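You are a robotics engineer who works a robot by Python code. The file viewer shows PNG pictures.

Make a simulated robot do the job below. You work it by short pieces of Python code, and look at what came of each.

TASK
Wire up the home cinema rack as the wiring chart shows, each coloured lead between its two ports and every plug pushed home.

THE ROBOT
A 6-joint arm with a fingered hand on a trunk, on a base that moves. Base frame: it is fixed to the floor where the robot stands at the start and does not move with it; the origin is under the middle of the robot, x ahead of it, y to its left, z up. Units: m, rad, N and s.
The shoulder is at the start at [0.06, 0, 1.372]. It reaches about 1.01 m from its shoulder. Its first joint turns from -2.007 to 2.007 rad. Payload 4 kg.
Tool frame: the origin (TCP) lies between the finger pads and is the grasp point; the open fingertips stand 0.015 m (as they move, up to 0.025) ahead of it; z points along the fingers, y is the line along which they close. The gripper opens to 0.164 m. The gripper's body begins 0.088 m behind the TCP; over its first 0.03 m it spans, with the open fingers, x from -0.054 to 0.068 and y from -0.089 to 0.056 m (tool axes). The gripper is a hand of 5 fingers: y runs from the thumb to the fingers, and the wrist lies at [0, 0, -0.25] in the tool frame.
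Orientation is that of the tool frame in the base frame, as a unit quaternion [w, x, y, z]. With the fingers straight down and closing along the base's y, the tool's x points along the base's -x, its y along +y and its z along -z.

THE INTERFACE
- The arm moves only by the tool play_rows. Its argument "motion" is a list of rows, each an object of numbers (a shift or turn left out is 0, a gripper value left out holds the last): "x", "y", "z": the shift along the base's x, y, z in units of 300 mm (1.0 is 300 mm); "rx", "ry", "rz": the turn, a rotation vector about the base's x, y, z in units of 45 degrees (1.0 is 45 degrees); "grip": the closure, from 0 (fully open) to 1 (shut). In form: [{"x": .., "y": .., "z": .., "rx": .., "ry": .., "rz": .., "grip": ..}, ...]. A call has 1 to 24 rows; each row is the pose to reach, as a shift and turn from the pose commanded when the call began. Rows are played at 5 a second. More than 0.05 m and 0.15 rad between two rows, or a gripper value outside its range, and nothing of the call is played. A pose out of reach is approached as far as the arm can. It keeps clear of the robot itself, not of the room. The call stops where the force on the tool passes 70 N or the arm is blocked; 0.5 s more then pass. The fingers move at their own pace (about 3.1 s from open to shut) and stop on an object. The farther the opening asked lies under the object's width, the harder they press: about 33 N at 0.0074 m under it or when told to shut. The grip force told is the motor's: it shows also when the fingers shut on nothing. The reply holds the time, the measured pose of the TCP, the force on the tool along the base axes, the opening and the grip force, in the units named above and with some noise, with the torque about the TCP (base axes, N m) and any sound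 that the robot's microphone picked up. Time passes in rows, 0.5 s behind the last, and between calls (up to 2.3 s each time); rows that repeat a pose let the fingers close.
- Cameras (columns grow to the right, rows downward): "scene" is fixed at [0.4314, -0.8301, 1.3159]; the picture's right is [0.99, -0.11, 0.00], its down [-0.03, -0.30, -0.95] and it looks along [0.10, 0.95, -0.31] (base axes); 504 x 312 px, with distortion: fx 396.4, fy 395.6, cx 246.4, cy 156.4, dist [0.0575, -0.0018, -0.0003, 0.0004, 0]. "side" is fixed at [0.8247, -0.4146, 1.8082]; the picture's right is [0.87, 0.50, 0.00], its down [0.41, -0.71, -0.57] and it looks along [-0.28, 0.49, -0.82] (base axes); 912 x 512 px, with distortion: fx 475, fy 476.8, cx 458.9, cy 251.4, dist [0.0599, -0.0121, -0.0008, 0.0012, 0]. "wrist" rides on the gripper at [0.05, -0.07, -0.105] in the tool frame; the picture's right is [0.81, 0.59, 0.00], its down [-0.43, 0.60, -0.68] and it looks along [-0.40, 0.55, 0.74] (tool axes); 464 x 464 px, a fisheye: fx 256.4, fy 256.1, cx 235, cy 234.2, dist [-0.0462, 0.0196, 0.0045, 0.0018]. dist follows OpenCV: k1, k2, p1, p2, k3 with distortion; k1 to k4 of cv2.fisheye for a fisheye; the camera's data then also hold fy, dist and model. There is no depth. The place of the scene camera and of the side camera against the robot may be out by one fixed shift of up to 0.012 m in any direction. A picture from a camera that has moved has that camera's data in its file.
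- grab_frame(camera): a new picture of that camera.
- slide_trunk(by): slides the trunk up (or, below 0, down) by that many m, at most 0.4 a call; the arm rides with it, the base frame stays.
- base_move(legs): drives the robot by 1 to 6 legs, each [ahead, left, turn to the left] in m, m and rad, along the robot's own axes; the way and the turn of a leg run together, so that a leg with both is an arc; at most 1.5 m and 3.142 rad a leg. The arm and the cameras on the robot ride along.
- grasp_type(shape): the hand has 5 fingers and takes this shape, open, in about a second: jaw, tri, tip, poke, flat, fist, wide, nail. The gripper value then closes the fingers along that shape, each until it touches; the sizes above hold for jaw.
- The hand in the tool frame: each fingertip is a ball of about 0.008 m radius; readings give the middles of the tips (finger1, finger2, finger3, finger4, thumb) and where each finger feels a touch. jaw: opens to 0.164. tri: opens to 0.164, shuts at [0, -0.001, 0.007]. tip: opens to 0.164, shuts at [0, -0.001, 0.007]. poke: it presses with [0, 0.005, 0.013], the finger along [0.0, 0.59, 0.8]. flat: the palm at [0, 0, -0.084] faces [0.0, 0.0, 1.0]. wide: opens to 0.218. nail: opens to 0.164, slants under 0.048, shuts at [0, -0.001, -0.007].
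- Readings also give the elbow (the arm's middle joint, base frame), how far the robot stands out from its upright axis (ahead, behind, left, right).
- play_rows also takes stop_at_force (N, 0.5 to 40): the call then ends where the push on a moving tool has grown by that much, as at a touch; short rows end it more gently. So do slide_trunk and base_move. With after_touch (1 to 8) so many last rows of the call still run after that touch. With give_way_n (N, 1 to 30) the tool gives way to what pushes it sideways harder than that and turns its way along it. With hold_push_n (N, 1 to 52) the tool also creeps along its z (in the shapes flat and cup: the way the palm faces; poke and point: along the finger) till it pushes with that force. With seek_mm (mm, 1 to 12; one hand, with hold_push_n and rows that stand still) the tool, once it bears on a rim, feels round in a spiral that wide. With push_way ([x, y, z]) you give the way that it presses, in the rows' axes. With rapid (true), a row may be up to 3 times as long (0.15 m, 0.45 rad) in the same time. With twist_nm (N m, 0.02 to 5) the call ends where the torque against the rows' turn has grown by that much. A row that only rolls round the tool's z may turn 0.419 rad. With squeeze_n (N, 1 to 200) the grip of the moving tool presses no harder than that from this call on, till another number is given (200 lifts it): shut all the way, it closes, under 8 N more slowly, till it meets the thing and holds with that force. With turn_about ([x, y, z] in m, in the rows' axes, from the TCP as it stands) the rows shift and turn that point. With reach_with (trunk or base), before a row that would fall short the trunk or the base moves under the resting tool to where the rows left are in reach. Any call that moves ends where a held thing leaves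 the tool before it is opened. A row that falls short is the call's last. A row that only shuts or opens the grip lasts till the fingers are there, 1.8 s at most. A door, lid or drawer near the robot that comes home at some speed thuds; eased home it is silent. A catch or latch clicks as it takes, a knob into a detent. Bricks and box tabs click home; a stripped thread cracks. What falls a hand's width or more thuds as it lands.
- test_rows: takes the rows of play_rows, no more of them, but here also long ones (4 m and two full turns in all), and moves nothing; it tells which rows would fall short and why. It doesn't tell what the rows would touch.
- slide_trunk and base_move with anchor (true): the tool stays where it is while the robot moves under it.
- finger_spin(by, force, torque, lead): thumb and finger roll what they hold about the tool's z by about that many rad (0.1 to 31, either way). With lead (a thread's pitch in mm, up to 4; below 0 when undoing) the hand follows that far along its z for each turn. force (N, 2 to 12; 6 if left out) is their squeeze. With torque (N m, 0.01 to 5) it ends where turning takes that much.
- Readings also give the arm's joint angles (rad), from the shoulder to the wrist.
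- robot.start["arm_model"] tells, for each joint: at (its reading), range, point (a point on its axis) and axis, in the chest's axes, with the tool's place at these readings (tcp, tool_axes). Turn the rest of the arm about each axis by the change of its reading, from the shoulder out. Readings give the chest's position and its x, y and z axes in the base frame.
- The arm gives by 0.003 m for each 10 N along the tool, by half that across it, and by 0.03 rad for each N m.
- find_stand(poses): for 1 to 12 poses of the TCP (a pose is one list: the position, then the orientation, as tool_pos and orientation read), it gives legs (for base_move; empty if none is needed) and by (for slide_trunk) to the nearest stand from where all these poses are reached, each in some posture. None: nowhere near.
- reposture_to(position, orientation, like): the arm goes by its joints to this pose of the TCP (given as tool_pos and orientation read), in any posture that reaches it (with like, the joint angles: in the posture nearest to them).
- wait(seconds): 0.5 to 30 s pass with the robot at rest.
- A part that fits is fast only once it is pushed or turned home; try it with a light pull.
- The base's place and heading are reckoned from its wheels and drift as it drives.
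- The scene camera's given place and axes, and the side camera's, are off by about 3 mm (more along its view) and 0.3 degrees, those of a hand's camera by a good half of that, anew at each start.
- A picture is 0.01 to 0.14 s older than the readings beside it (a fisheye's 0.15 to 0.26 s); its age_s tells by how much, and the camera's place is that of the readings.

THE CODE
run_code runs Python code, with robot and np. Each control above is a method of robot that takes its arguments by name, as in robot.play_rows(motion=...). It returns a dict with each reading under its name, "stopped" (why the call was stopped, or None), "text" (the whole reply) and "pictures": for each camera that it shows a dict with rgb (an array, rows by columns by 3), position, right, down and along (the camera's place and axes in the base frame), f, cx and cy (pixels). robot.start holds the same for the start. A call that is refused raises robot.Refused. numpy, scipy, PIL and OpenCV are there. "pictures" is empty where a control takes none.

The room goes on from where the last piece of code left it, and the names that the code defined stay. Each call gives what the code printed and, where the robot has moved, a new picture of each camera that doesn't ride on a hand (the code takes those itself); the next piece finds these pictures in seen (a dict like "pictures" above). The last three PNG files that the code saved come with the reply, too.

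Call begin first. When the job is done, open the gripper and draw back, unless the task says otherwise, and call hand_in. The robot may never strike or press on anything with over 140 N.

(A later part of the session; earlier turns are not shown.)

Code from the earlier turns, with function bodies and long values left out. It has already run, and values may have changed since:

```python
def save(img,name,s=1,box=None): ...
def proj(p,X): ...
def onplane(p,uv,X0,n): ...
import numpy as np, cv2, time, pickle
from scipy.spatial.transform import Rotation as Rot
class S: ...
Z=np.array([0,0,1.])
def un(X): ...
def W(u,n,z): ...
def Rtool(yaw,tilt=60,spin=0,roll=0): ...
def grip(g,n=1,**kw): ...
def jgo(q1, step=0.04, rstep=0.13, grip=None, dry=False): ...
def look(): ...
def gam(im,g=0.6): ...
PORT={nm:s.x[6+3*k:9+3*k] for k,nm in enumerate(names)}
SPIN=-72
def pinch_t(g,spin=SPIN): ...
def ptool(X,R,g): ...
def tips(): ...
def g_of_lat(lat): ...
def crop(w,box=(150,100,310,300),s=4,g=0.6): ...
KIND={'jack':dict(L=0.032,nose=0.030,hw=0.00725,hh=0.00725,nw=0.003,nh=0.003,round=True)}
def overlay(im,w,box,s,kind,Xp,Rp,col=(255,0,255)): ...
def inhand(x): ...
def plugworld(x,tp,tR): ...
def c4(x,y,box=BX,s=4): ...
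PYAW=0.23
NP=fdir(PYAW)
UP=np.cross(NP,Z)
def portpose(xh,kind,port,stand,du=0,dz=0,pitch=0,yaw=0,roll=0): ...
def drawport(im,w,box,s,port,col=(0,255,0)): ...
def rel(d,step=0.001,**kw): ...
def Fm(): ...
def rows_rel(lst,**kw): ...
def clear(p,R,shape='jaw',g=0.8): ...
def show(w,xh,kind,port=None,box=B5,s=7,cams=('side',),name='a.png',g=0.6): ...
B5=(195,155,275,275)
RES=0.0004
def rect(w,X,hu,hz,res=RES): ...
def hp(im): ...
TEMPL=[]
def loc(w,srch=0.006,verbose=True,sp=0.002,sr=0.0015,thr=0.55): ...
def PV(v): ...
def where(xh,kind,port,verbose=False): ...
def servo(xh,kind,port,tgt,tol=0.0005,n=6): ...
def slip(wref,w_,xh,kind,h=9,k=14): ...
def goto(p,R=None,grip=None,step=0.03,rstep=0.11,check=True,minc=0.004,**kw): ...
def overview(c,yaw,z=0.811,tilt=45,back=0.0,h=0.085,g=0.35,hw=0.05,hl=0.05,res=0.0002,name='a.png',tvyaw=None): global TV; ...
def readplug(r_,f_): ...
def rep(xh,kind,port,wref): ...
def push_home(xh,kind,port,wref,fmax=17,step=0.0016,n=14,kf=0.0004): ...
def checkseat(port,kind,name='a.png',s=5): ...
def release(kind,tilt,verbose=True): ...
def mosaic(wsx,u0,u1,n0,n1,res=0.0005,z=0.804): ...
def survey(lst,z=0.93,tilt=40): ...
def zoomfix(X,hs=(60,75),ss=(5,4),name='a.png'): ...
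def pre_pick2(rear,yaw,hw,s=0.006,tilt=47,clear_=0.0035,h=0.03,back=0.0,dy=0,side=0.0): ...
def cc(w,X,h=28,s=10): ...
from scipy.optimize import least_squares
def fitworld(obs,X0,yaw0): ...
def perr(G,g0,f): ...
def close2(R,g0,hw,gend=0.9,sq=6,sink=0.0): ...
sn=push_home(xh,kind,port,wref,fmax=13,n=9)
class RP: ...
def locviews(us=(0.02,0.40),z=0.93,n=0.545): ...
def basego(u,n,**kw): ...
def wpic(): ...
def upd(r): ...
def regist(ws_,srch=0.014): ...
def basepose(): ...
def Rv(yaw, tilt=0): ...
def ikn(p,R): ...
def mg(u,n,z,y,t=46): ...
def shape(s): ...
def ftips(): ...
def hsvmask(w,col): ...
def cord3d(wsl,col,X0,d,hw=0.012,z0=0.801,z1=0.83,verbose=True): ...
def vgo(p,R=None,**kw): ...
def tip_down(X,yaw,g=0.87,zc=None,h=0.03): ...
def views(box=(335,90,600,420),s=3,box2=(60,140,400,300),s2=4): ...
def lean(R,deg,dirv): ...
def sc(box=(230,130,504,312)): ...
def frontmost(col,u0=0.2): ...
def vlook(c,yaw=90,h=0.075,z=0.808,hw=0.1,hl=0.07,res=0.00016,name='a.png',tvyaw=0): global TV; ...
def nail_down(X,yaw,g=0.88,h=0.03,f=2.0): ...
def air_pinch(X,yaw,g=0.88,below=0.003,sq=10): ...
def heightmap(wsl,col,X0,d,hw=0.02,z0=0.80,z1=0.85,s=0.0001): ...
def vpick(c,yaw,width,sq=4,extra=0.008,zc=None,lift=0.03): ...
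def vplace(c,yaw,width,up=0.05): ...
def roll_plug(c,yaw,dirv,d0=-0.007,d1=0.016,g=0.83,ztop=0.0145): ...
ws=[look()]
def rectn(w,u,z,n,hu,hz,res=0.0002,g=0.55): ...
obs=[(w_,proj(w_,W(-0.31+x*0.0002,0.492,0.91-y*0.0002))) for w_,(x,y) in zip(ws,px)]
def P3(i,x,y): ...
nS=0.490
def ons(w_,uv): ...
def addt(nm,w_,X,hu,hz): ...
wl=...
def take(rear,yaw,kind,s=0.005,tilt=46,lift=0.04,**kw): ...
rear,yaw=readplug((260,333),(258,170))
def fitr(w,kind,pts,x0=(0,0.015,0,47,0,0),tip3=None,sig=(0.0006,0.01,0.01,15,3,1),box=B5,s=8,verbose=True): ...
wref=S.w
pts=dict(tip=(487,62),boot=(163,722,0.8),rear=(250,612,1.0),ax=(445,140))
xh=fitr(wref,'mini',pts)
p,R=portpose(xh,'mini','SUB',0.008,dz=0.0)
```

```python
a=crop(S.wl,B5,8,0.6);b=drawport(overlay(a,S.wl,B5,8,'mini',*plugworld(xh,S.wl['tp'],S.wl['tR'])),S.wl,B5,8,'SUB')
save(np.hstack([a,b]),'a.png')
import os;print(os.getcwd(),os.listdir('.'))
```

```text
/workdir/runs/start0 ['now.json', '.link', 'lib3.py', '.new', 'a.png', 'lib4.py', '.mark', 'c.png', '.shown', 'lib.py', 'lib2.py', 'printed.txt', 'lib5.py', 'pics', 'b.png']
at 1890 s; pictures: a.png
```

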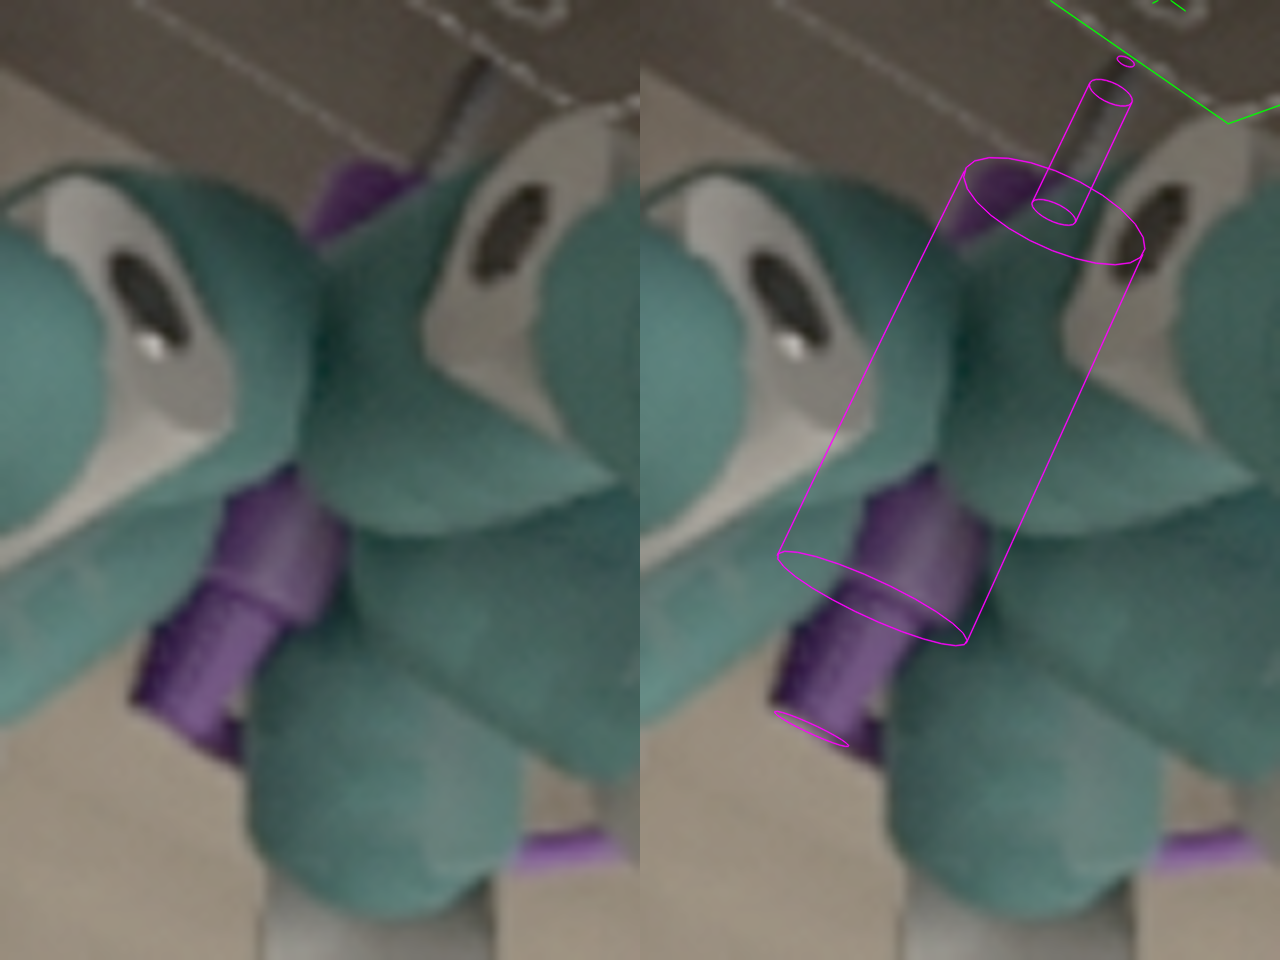

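```python
def touchcal(xh,kind,port,pts,wfit,off=(0,0.005)):
    servo(xh,kind,port,(off[0],-0.005,off[1]),tol=0.001,n=3)
    r=rel(NP*0.010,step=0.0007,stop_at_force=1.5);e=where(xh,kind,port);F=Fm();wl=S.wl
    if F[1]>-0.6:
        rows_rel([(NP*0.0008,None)]*2);e=where(xh,kind,port);F=Fm();wl=S.wl
    print('touch',np.round(e*1000,1),np.round(F,1),r['stopped'] is not None)
    if r['stopped'] is None: rows_rel([(-NP*0.008,None)]*2);return None
    T=PORT[port]+PV(e);d=T-wl['position'];T2=wl['position']+d*((PORT[port]-wl['position'])@NP)/(d@NP)
    tip3=wl['tR'].T@(T2-wl['tp']);x2=fitr(wfit,kind,pts,x0=(0,0.015,0,47,0,0),tip3=tip3)
    rows_rel([(-NP*0.004,None)]*2);return x2
def enter(xh,kind,port,offs=((0,0),(0,0.001),(0,-0.001),(0.001,0),(-0.001,0)),depth=0.003,force=2.5):
    for i,(du,dz) in enumerate(offs):
        if i: rows_rel([(-NP*0.003,None)]*2)
        servo(xh,kind,port,(du,-0.0025,dz),tol=0.0004)
        r=rel(NP*(0.003+depth),step=0.0007,stop_at_force=force)
        e=where(xh,kind,port);print('  try',np.round(e*1000,1),np.round(Fm(),1))
        if e[1]>depth*0.6: return True
    return False
wfit=wref;wref=S.w
x2=touchcal(xh,'mini','SUB',pts,wfit)
if x2 is not None and abs(x2[4])<8:
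    xh=x2;p,R=portpose(xh,'mini','SUB',0.005);goto(p,R,step=0.003,rstep=0.02)
    ok=enter(xh,'mini','SUB');print(ok)
B8=(195,135,285,275)
def shw(xh,kind,port,name='a.png',box=B8,s=6):
    a=crop(S.wl,box,s,0.55);b=drawport(overlay(a,S.wl,box,s,kind,*plugworld(xh,S.wl['tp'],S.wl['tR'])),S.wl,box,s,port);save(np.hstack([a,b]),name)
shw(xh,'mini','SUB')
```

```text
servo 1 [-0.5 -5.8  4.8]
touch [-0.6 -1.4  4.6] [-0.2 -0.7 -0.4] True
fit [ 0.9 12.3  4.8] [47.4 -1.   0. ] res [-0.8  0.4  1.5 -0.7 -2.2 -2.7 -0.8 -0.3 -0.  -0.9]
servo 3 [-0.3 -1.8  0.2]
  try [-0.1  3.  -0.6] [-0.3 -2.4  0.1]
True
at 1908 s; pictures: scene, side, a.png
```

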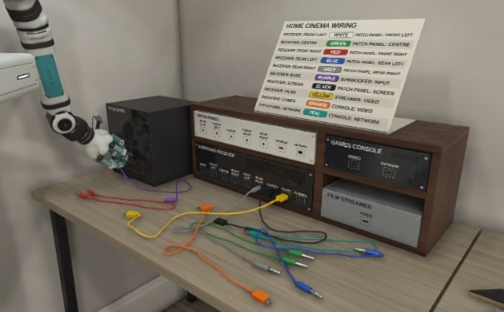

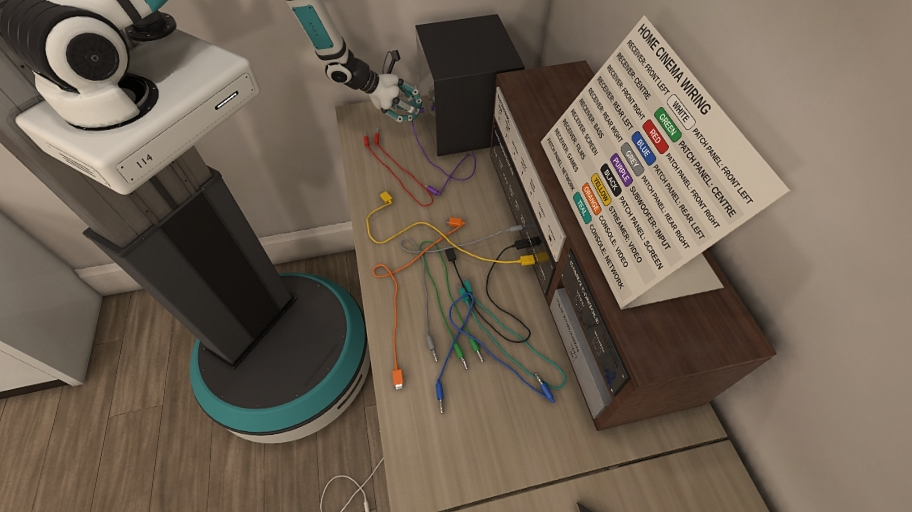

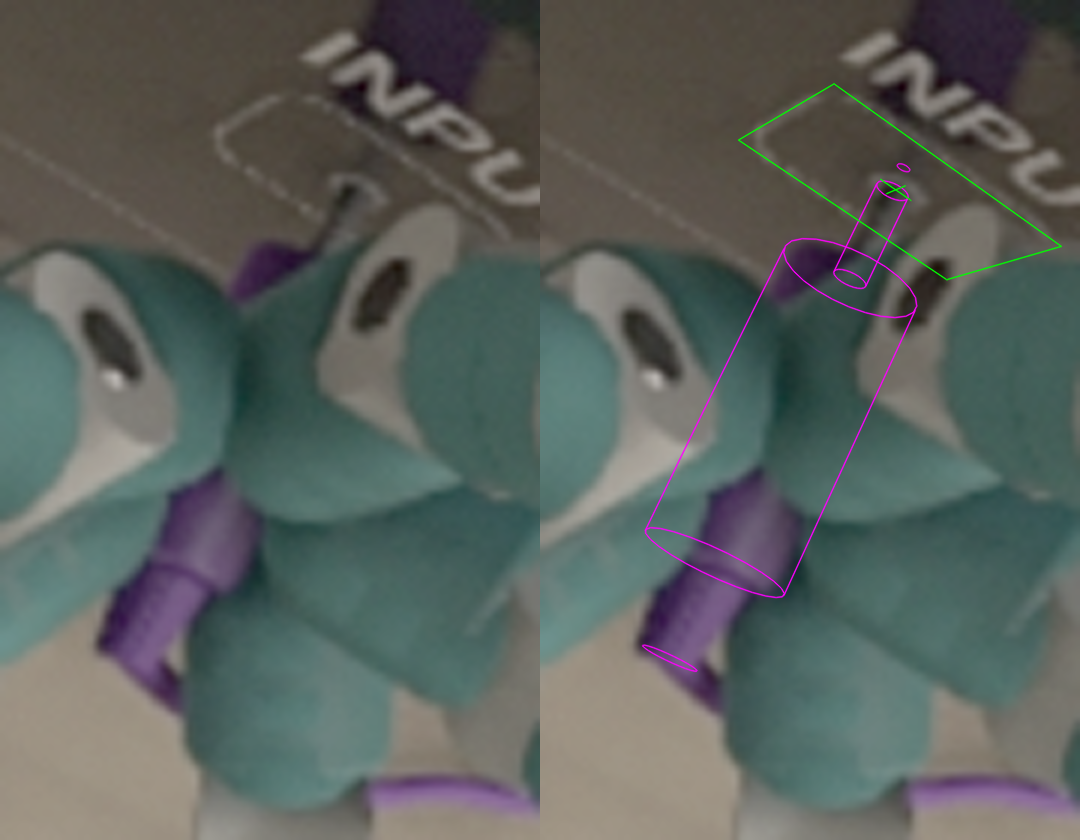

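```python
sn=push_home(xh,'mini','SUB',wref,fmax=13,step=0.0016,n=14);print(sn,un(S.wl['dx'][:3]))
shw(xh,'mini','SUB');tips()
```

```text
[-0.9  3.9 -0.6] F [ 0.  -3.3 -0.2] yaw -0.1 pitch -0.3 slip -0.4 mm (side -0.2 px, ncc 0.98) 0.0226
[-0.3  4.4 -0.7] F [ 0.1 -3.5 -0.1] yaw -0.0 pitch -0.4 slip -0.5 mm (side -0.1 px, ncc 0.98) 0.0226
[-0.9  6.4 -0.7] F [ 0.4 -3.2 -0.3] yaw 0.0 pitch -0.4 slip -0.4 mm (side -0.2 px, ncc 0.97) 0.0226
[-0.9  7.5 -0.7] F [ 0.1 -5.   0.8] yaw -0.0 pitch -0.4 slip -0.5 mm (side -0.1 px, ncc 0.97) 0.0226
NO LOC
[-0.3  8.3 -0.7] F [ 0.5 -5.3  0.1] yaw -0.0 pitch -0.6 slip -0.8 mm (side -0.1 px, ncc 0.96) 0.0226
NO LOC
[0.  9.  0.7] F [ 0.6 -8.   0.3] yaw 0.1 pitch -0.6 slip -1.0 mm (side -0.3 px, ncc 0.96) 0.0226
NO LOC
[-0.3 10.1  0. ] F [ 1.1 -8.2  0.9] yaw 0.0 pitch -0.6 slip -0.9 mm (side -0.4 px, ncc 0.89) 0.0226
NO LOC
[ 0.6 11.1  0.3] F [-0.1 -8.8  1.6] yaw 0.0 pitch -0.5 slip -1.5 mm (side -0.7 px, ncc 0.85) 0.0202
NO LOC
[-0.7 13.4  0.8] F [ 0.2 -8.4  1.7] yaw 0.0 pitch -0.6 slip 2.3 mm (side 1.4 px, ncc 0.77) 0.0197
NO LOC
[ 0.9 15.2  0.8] F [-0.  -8.5  2.4] yaw 0.0 pitch -0.5 slip 1.0 mm (side 1.4 px, ncc 0.81) 0.0197
NO LOC
[ 1.1 17.3  1.1] F [-0.4 -7.9  2. ] yaw 0.1 pitch -0.5 slip 1.2 mm (side 0.9 px, ncc 0.80) 0.0197
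NO LOC
[-0.2 18.8  2.6] F [-0.5 -7.   2.3] yaw 0.0 pitch -0.5 slip -0.1 mm (side 0.3 px, ncc 0.80) 0.0195
NO LOC
[-0.1 18.9  2.9] F [-1.4 -7.8  1.2] yaw 0.0 pitch -0.5 slip -0.1 mm (side 0.1 px, ncc 0.81) 0.0194
NO LOC
[-0.5 19.8  3.6] F [  0.1 -11.4   2. ] yaw 0.1 pitch -0.3 slip -0.2 mm (side -0.1 px, ncc 0.80) 0.0192
Traceback (most recent call last):
  File "code204", line 1, in <module>
    sn=push_home(xh,'mini','SUB',wref,fmax=13,step=0.0016,n=14);print(sn,un(S.wl['dx'][:3]))
                                                                            ~~~~^^^^^^
KeyError: 'dx'
at 1932 s; pictures: scene, side
```

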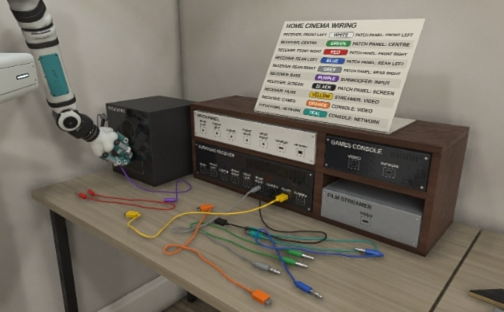

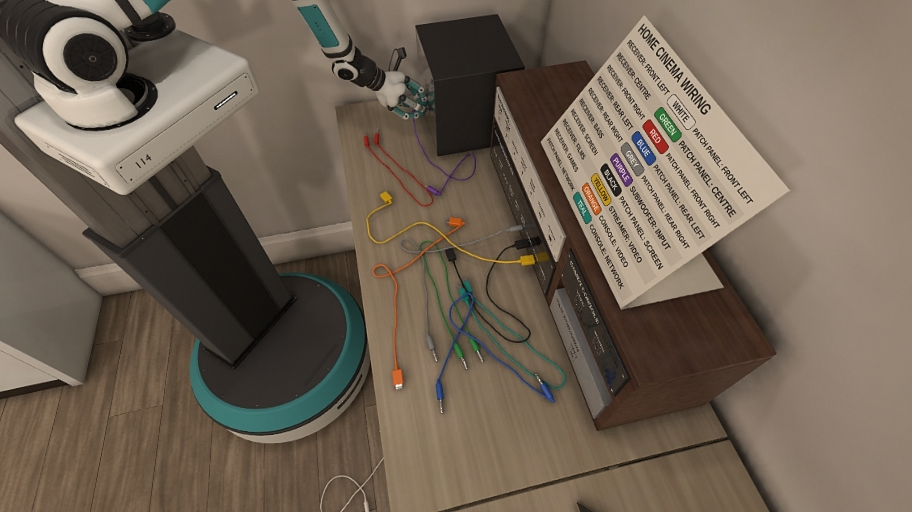

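```python
shw(xh,'mini','SUB');tips();print(Fm());save(gam(S.w['rgb'],0.6),'b.png',2)
```

```text
t 1931.5 tips [[-1, -7, 1], [9, -2, 1], [12, 10, 5], [-12, 9, 5], [-12, -4, 3]] op 0.0192 gf 9.0 touch [[-1, -33, -4], None, [8, 9, 7], [-8, 8, 9], None]
[  0.1453 -11.4492   2.04  ]
at 1932 s; pictures: a.png, b.png
```

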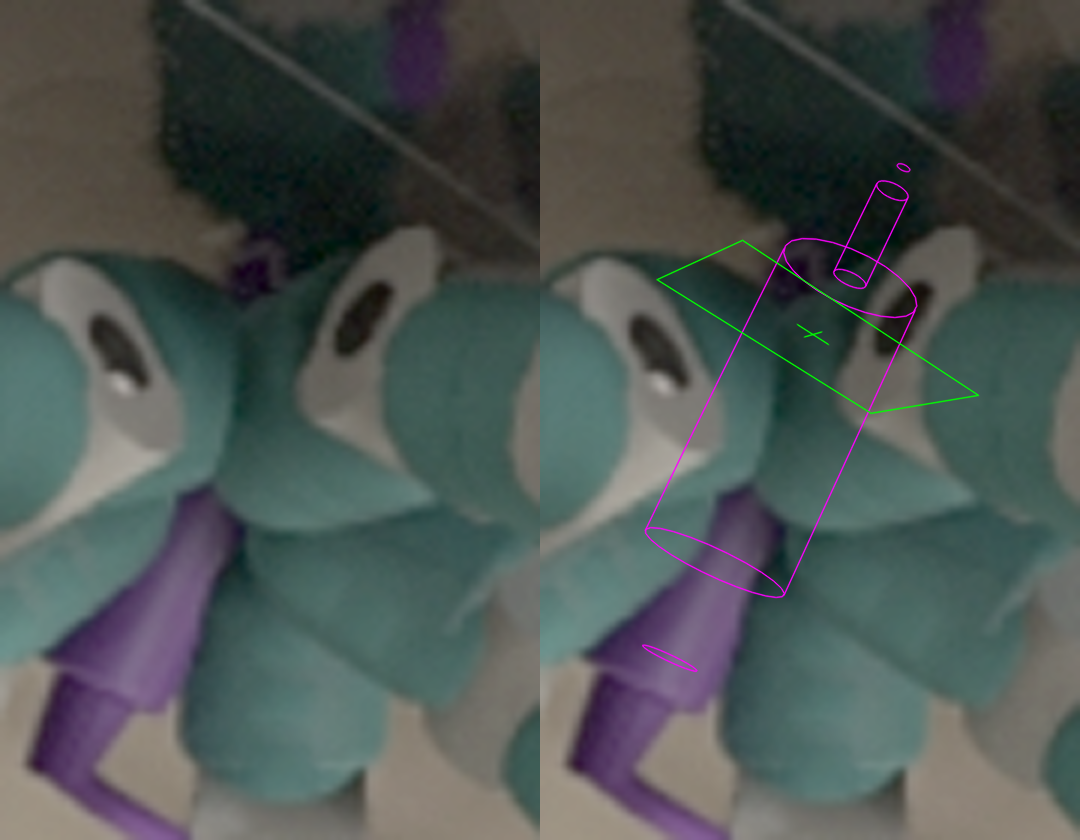

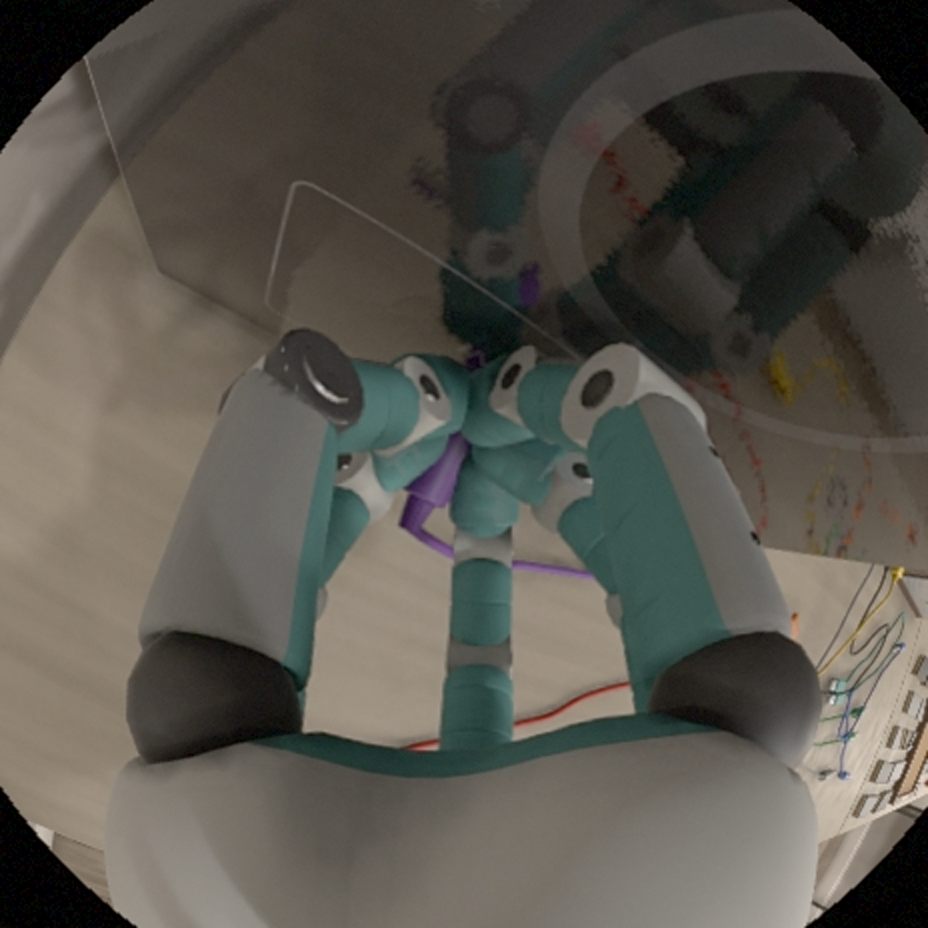

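```python
rows_rel([(-NP*0.003,None)]*3);print(np.round(Fm(),1));
grip(1.0,4,squeeze_n=1);look();tips();print(np.round(Fm(),1));ims=[crop(S.w,B8,3,0.55)]
for k in range(3):
    rows_rel([(-NP*0.003,None)]*3);look();tips();print(np.round(Fm(),1));ims.append(crop(S.w,B8,3,0.55))
save(np.hstack(ims),'a.png')
```

```text
[-0.6 -6.4 -0. ]
 t 1936.5 tips [[-2, -8, 3], [14, -5, 6], [12, 10, 6], [-12, 10, 6], [-13, -5, 5]] op 0.0161 gf 0.5 touch [[-1, -33, -2], None, [7, 11, 7], [-6, 11, 8], None]
[-0.  -6.6  2.4]
 t 1938.2 tips [[-1, -10, 4], [13, -5, 6], [12, 10, 6], [-12, 10, 6], [-13, -5, 5]] op 0.0161 gf 0.7 touch [[0, -34, -3], None, [7, 12, 8], [-8, 11, 8], None]
[-1.2 -2.6  2.1]
 t 1939.9 tips [[0, -12, 4], [13, -5, 6], [12, 10, 6], [-11, 9, 6], [-13, -5, 5]] op 0.0161 gf 0.9 touch [[0, -35, -2], None, [6, 10, 8], [-9, 11, 8], None]
[-0.4  2.   2.5]
 t 1941.6 tips [[-2, -15, 5], [13, -5, 6], [12, 10, 6], [-11, 9, 6], [-13, -5, 5]] op 0.0161 gf 1.4 touch [None, None, [7, 11, 8], [-8, 9, 8], None]
[0.4 3.2 2.5]
at 1942 s; pictures: scene, side, a.png
```

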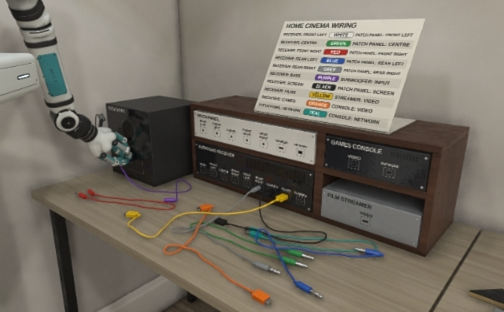

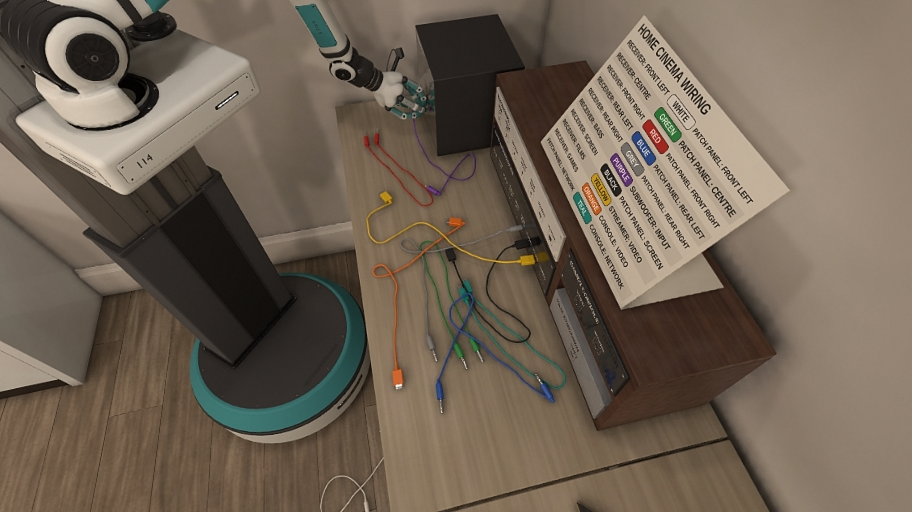

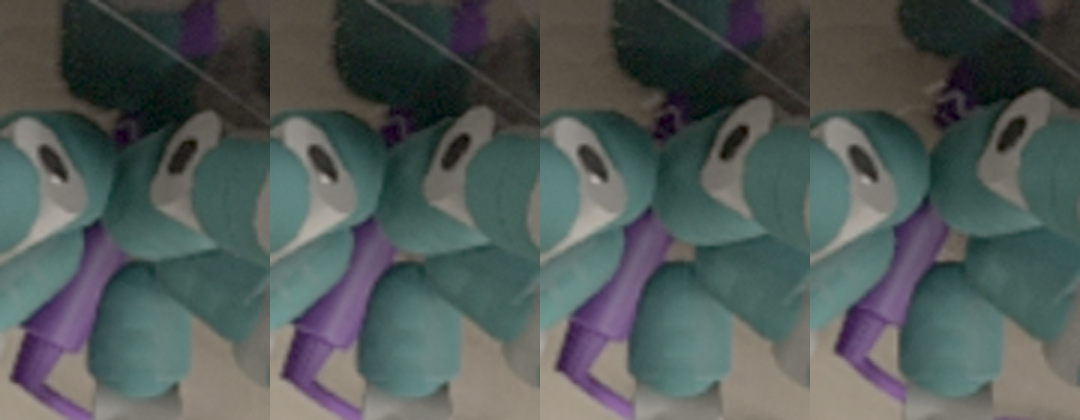

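```python
for k in range(3):
    rows_rel([(Z*0.003,0.87)]*3);print(np.round(Fm(),1))
rows_rel([(PV((0,-0.006,0.005)),None),(PV((0,-0.014,0.014)),None),(PV((0,-0.024,0.022)),None),(PV((0,-0.030,0.025)),0.55)]+[(PV((0,-0.032,0.025)),0.5)]*3,squeeze_n=6)
checkseat('SUB','mini',s=7)
```

```text
[-0.1  1.3  1.5]
[-0.3  1.1  1.6]
[ 0.5  0.2 -0.4]
at 1950 s; pictures: scene, side, a.png
```

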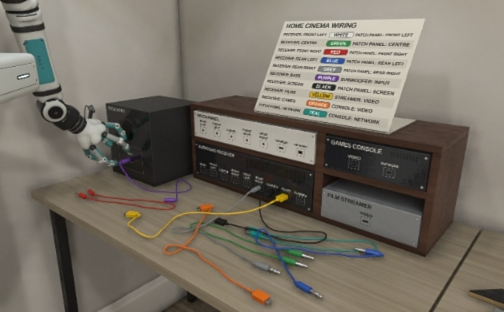

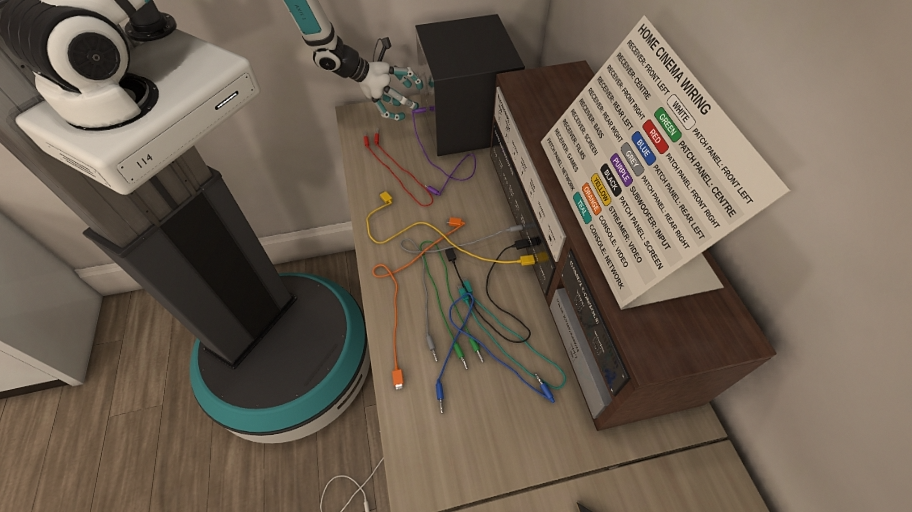

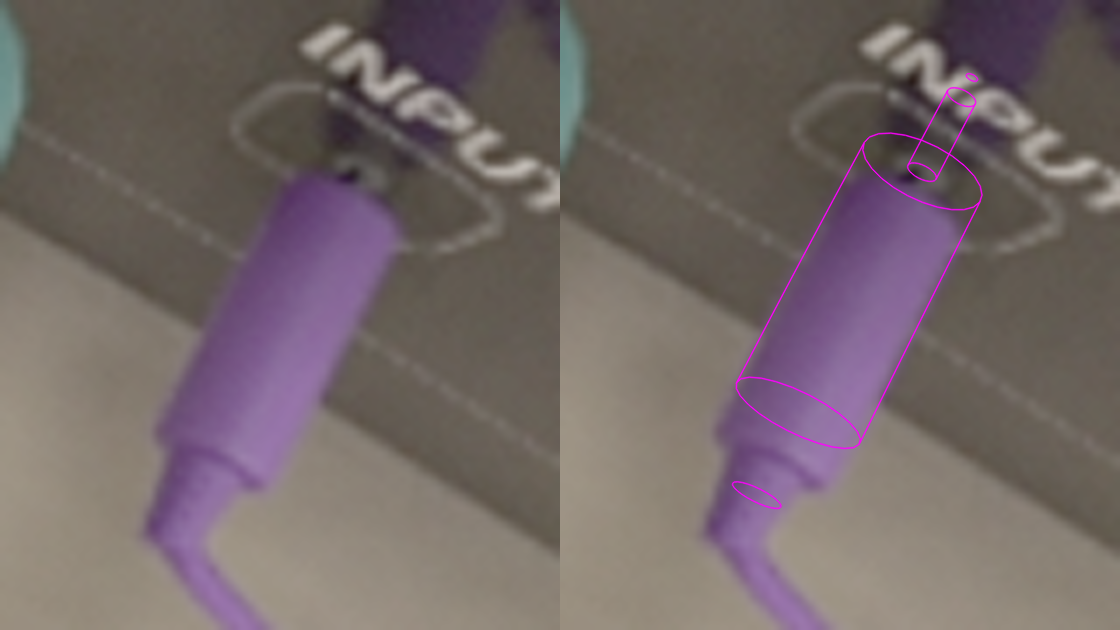

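```python
def rear_push(port,kind,fmax=16,tilt=60,out=0.0,yaw=0,roll=0,n=14):
    k=KIND[kind];lat=max(k['hw']+0.0022,0.0112);g=g_of_lat(lat);R=Rot.from_rotvec(NP*np.radians(roll)).as_matrix()@Rtool(PYAW+yaw,tilt,SPIN)
    off=np.sqrt(max(0.008**2-(lat-k['hw'])**2,0));G=PORT[port]-NP*(k['L']+off);G0=G-NP*out
    goto(ptool(G0-NP*0.014+Z*0.025,R,g),R,step=0.015);grip(g,2,squeeze_n=9);grip(g,2)
    wl=loc(look(),verbose=False);d=np.zeros(3) if wl is None else wl['tp']-S.p
    goto(ptool(G0-NP*0.012,R,g)-d,R,step=0.005)
    def err():
        nonlocal d
        wl=loc(look(),verbose=False)
        if wl is not None: d=wl['tp']-S.p
        return S.p+d+S.R@pinch_t(g)-G
    for i in range(2):
        e=err()+NP*(0.008+out);rows_rel([(-e,None)]*2)
    S.w0=look()
    rel(NP*0.012,step=0.001,stop_at_force=2);log=[]
    for i in range(n):
        F=Fm();r=rows_rel([(PV((np.clip(F[0]*0.0003,-.0005,.0005),0.002,np.clip(F[2]*0.0003,-.0005,.0005))),None)]*2);e=err()
        print(np.round(np.array([e@UP,e@NP,e[2]])*1000,1),np.round(Fm(),1))
        if Fm()[1]<-fmax or e@NP>0.007: break
    tips();S.w1=S.w
    rows_rel([(PV((0,-0.008,0)),None),(PV((0,-0.016,0)),None),(PV((0,-0.022,0.004)),None),(PV((0,-0.026,0.016)),None),(PV((0,-0.032,0.03)),0.6)]+[(PV((0,-0.032,0.04)),0.45)]*3)
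    save(np.hstack([crop(x_,B8,4,0.55) for x_ in (S.w0,S.w1)]),'b.png')
rear_push('SUB','mini',out=0.005);checkseat('SUB','mini',s=7)
```

```text
[-0.1 -2.9  0.4] [-0.  -3.3 -0.2]
[ 0.2 -2.2 -0.7] [-0.2 -6.4 -0.2]
[ 0.7  0.9 -1.6] [ 0.1 -7.3  0.2]
[ 0.8 -0.  -0.3] [-0.5 -9.4 -0.1]
[2.  4.1 0.9] [-1.2 -4.5 -1.8]
[ 0.3  6.6 -0.2] [-0.1 -5.6 -1.8]
[-0.3  9.1 -1.1] [-0.6 -5.7 -2. ]
 t 1968.3 tips [[-1, -19, 7], [17, -6, 7], [11, 15, 7], [-12, 16, 6], [-18, -6, 7]] op 0.0212 gf 0.1 touch [None, None, [6, 14, 6], [-5, 13, 6], None]
at 1971 s; pictures: scene, side, b.png, a.png
```

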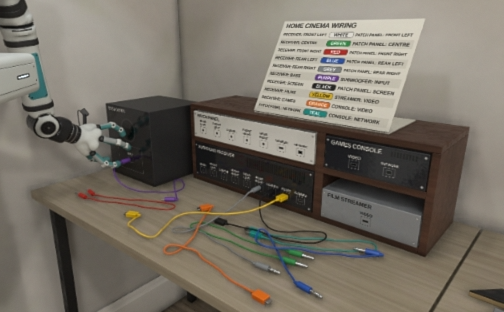

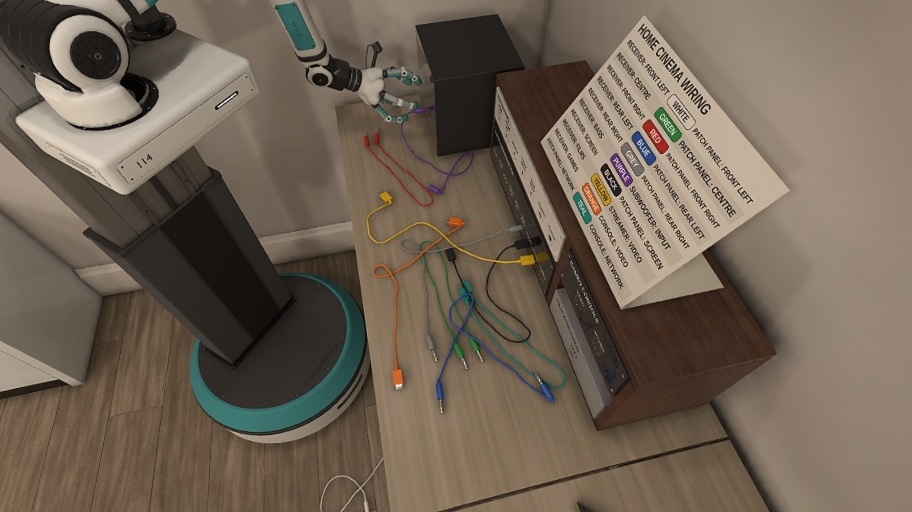

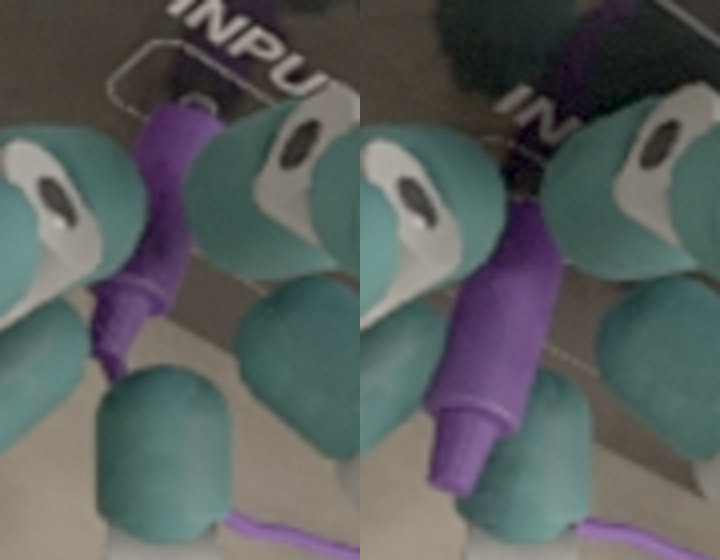

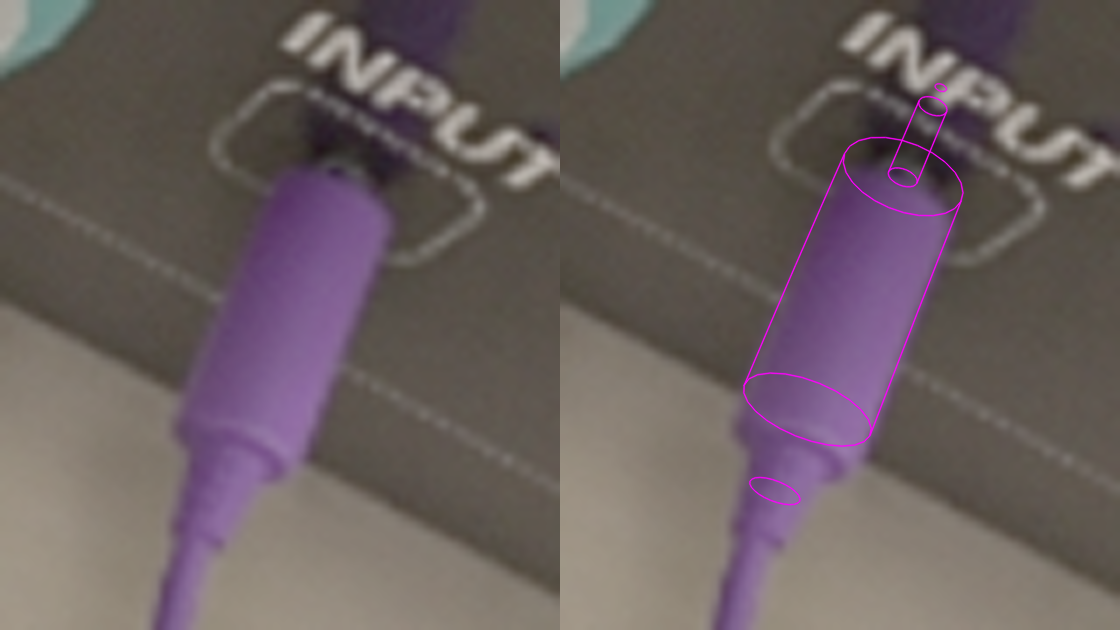

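```python
def boot_push(port,kind,fmax=20,tilt=60,out=0.0,yaw=0,roll=0,n=16,lat=0.0095,sq=12,stop_snap=True):
    k=KIND[kind];g=g_of_lat(lat);R=Rot.from_rotvec(NP*np.radians(roll)).as_matrix()@Rtool(PYAW+yaw,tilt,SPIN)
    G=PORT[port]-NP*(k['L']+0.0075);G0=G-NP*out
    goto(ptool(G0-NP*0.016+Z*0.025,R,g),R,step=0.015);grip(g,2,squeeze_n=sq);grip(g,2)
    wl=loc(look(),verbose=False);d=np.zeros(3) if wl is None else wl['tp']-S.p
    goto(ptool(G0-NP*0.014,R,g)-d,R,step=0.005)
    def err():
        nonlocal d
        wl=loc(look(),verbose=False)
        if wl is not None: d=wl['tp']-S.p
        ft=np.array(S.r['fingertips'])[2:4].mean(0)
        return S.p+d+S.R@ft-G
    for i in range(2):
        e=err()+NP*(0.010+out);rows_rel([(-e,None)]*2)
    S.w0=look()
    rel(NP*0.010,step=0.001,stop_at_force=2.5);grip(1.0,4,squeeze_n=sq);snap=False
    for i in range(n):
        F=Fm();r=rows_rel([(PV((np.clip(F[0]*0.0003,-.0007,.0007),0.002,np.clip(F[2]*0.0003,-.0007,.0007))),None)]*2);e=err()
        print(np.round(np.array([e@UP,e@NP,e[2]])*1000,1),np.round(Fm(),1))
        h='heard' in r or 'heard' in S.r;snap|=h
        if Fm()[1]<-fmax or e@NP>0.007 or (snap and not h and Fm()[1]<-12): break
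    tips();S.w1=S.w
    # open while still pressing, then draw back
    go=g_of_lat(0.0135);grip(go,2,squeeze_n=3);grip(go,2);look();print('opened',np.round(Fm(),1))
    rows_rel([(PV((0,-0.006,0.002)),None),(PV((0,-0.012,0.005)),None),(PV((0,-0.018,0.012)),None),(PV((0,-0.024,0.022)),None),(PV((0,-0.030,0.032)),0.6)]+[(PV((0,-0.032,0.04)),0.45)]*3)
    save(np.hstack([crop(x_,B8,4,0.55) for x_ in (S.w0,S.w1)]),'b.png');return snap
print(boot_push('SUB','mini',out=0.0045));checkseat('SUB','mini',s=7)
```

```text
[ 1.  -3.8  3.3] [-1.2 -3.3  0.1]
[ 0.6 -3.2  3. ] [-0.7 -7.3  0. ]
[ 0.2 -2.7  2.5] [-0.6 -9.6  0. ]
[-0.4 -1.9  1.8] [ -0.5 -11.1  -0.3]
SOUND heard snap
[0.  2.1 2.4] [-1.1 -9.4  0. ]
[-0.1  2.3  2.7] [ -0.9 -10.7   0.2]
[-0.2  2.7  2.8] [ -0.2 -14.7   0.7]
 t 1990.8 tips [[3, -8, 10], [8, 1, 7], [9, 10, 6], [-8, 10, 7], [-6, -2, 6]] op 0.0008 gf 12.6 touch [None, [5, 0, 8], [5, 9, 10], [-5, 10, 12], None]
opened [0.1 0.3 0.2]
True
at 1997 s; pictures: scene, side, b.png, a.png
```

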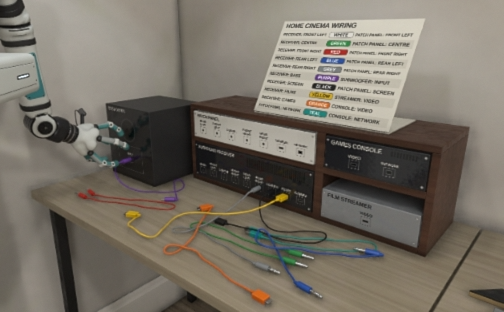

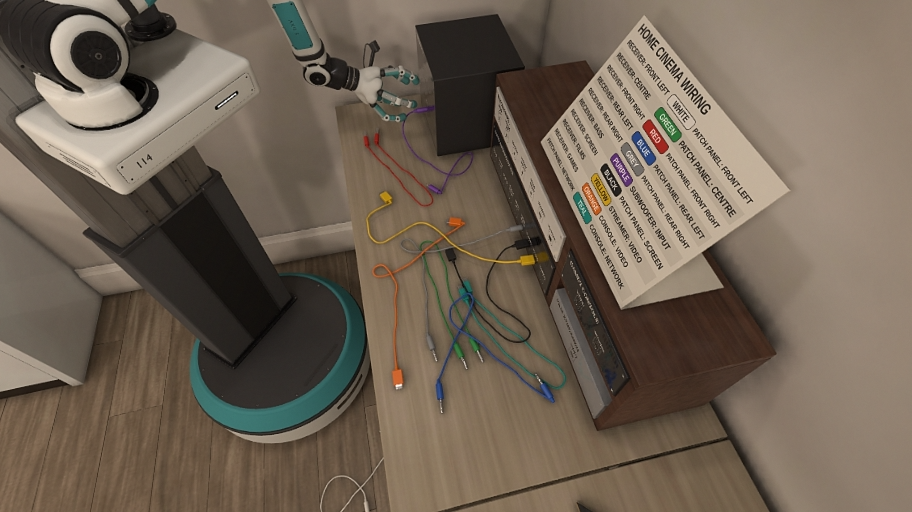

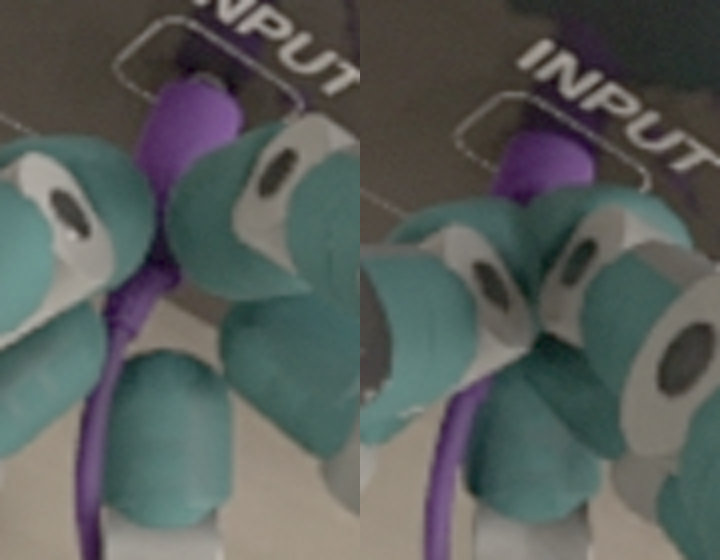

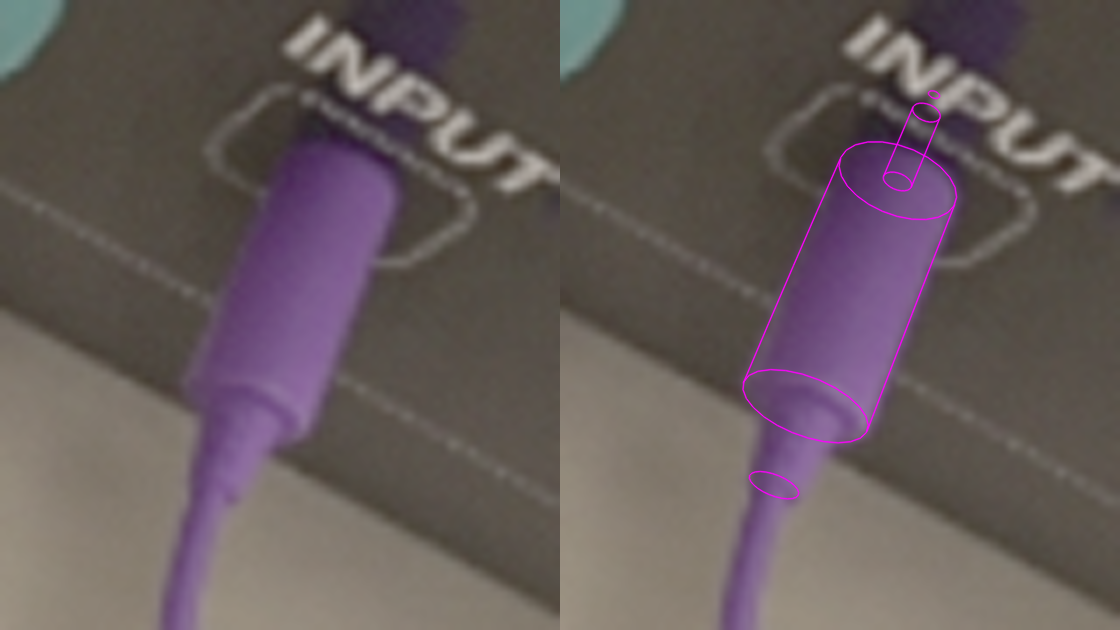

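```python
def switch(p,R,minc=0.015):
    q=ikn(p,R);ps=jgo(q,dry=True);g=1-S.r['opening']/0.164
    c0=clear(S.p,S.R,'jaw',g);cl={k:round(min(clear(a,b,'jaw',g)[k] for a,b in ps),3) for k in ('rack','sub','table','wall')}
    for k in cl: assert cl[k]>=min(minc,c0[k]-0.002),(k,cl)
    jgo(q);look()
goto(W(-0.2,0.36,0.95),Rtool(0,46,SPIN),minc=0.01)
switch(W(-0.03,0.42,0.95),Rv(135));shape('tip');grip(0.6,1);grip(0.6,1)
w=vlook(W(-0.025,0.455,0),yaw=135,h=0.10,hw=0.10,hl=0.08,res=0.0002)
```

```text
Traceback (most recent call last):
  File "code210", line 7, in <module>
    switch(W(-0.03,0.42,0.95),Rv(135));shape('tip');grip(0.6,1);grip(0.6,1)
    ~~~~~~^^^^^^^^^^^^^^^^^^^^^^^^^^^^
  File "code210", line 4, in switch
    for k in cl: assert cl[k]>=min(minc,c0[k]-0.002),(k,cl)
                        ^^^^^^^^^^^^^^^^^^^^^^^^^^^^
AssertionError: ('sub', {'rack': np.float64(0.139), 'sub': np.float64(0.012), 'table': np.float64(0.086), 'wall': np.float64(0.16)})
at 1998 s; pictures: scene, side
```

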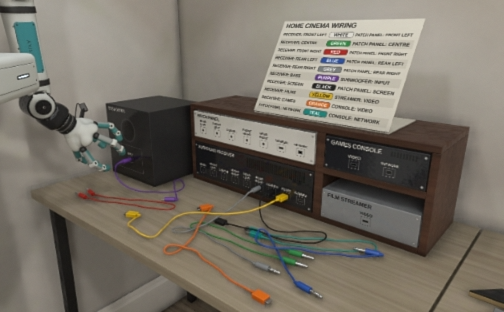

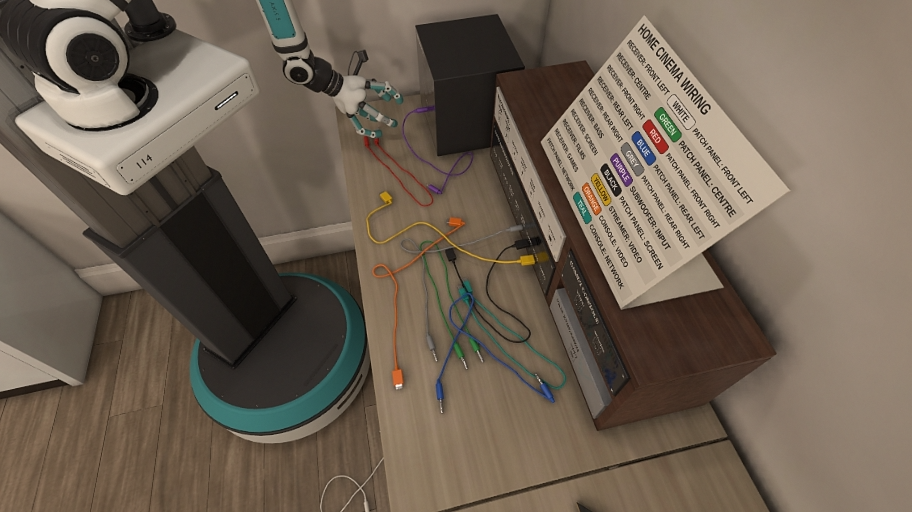

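```python
goto(W(-0.02,0.38,0.97),Rtool(30,46,SPIN),minc=0.01)
switch(W(0.0,0.42,0.97),Rv(135));shape('tip');grip(0.6,1);grip(0.6,1)
w=vlook(W(-0.025,0.455,0),yaw=135,h=0.10,hw=0.10,hl=0.08,res=0.0002)
```

```text
at 2013 s; pictures: scene, side, a.png
```

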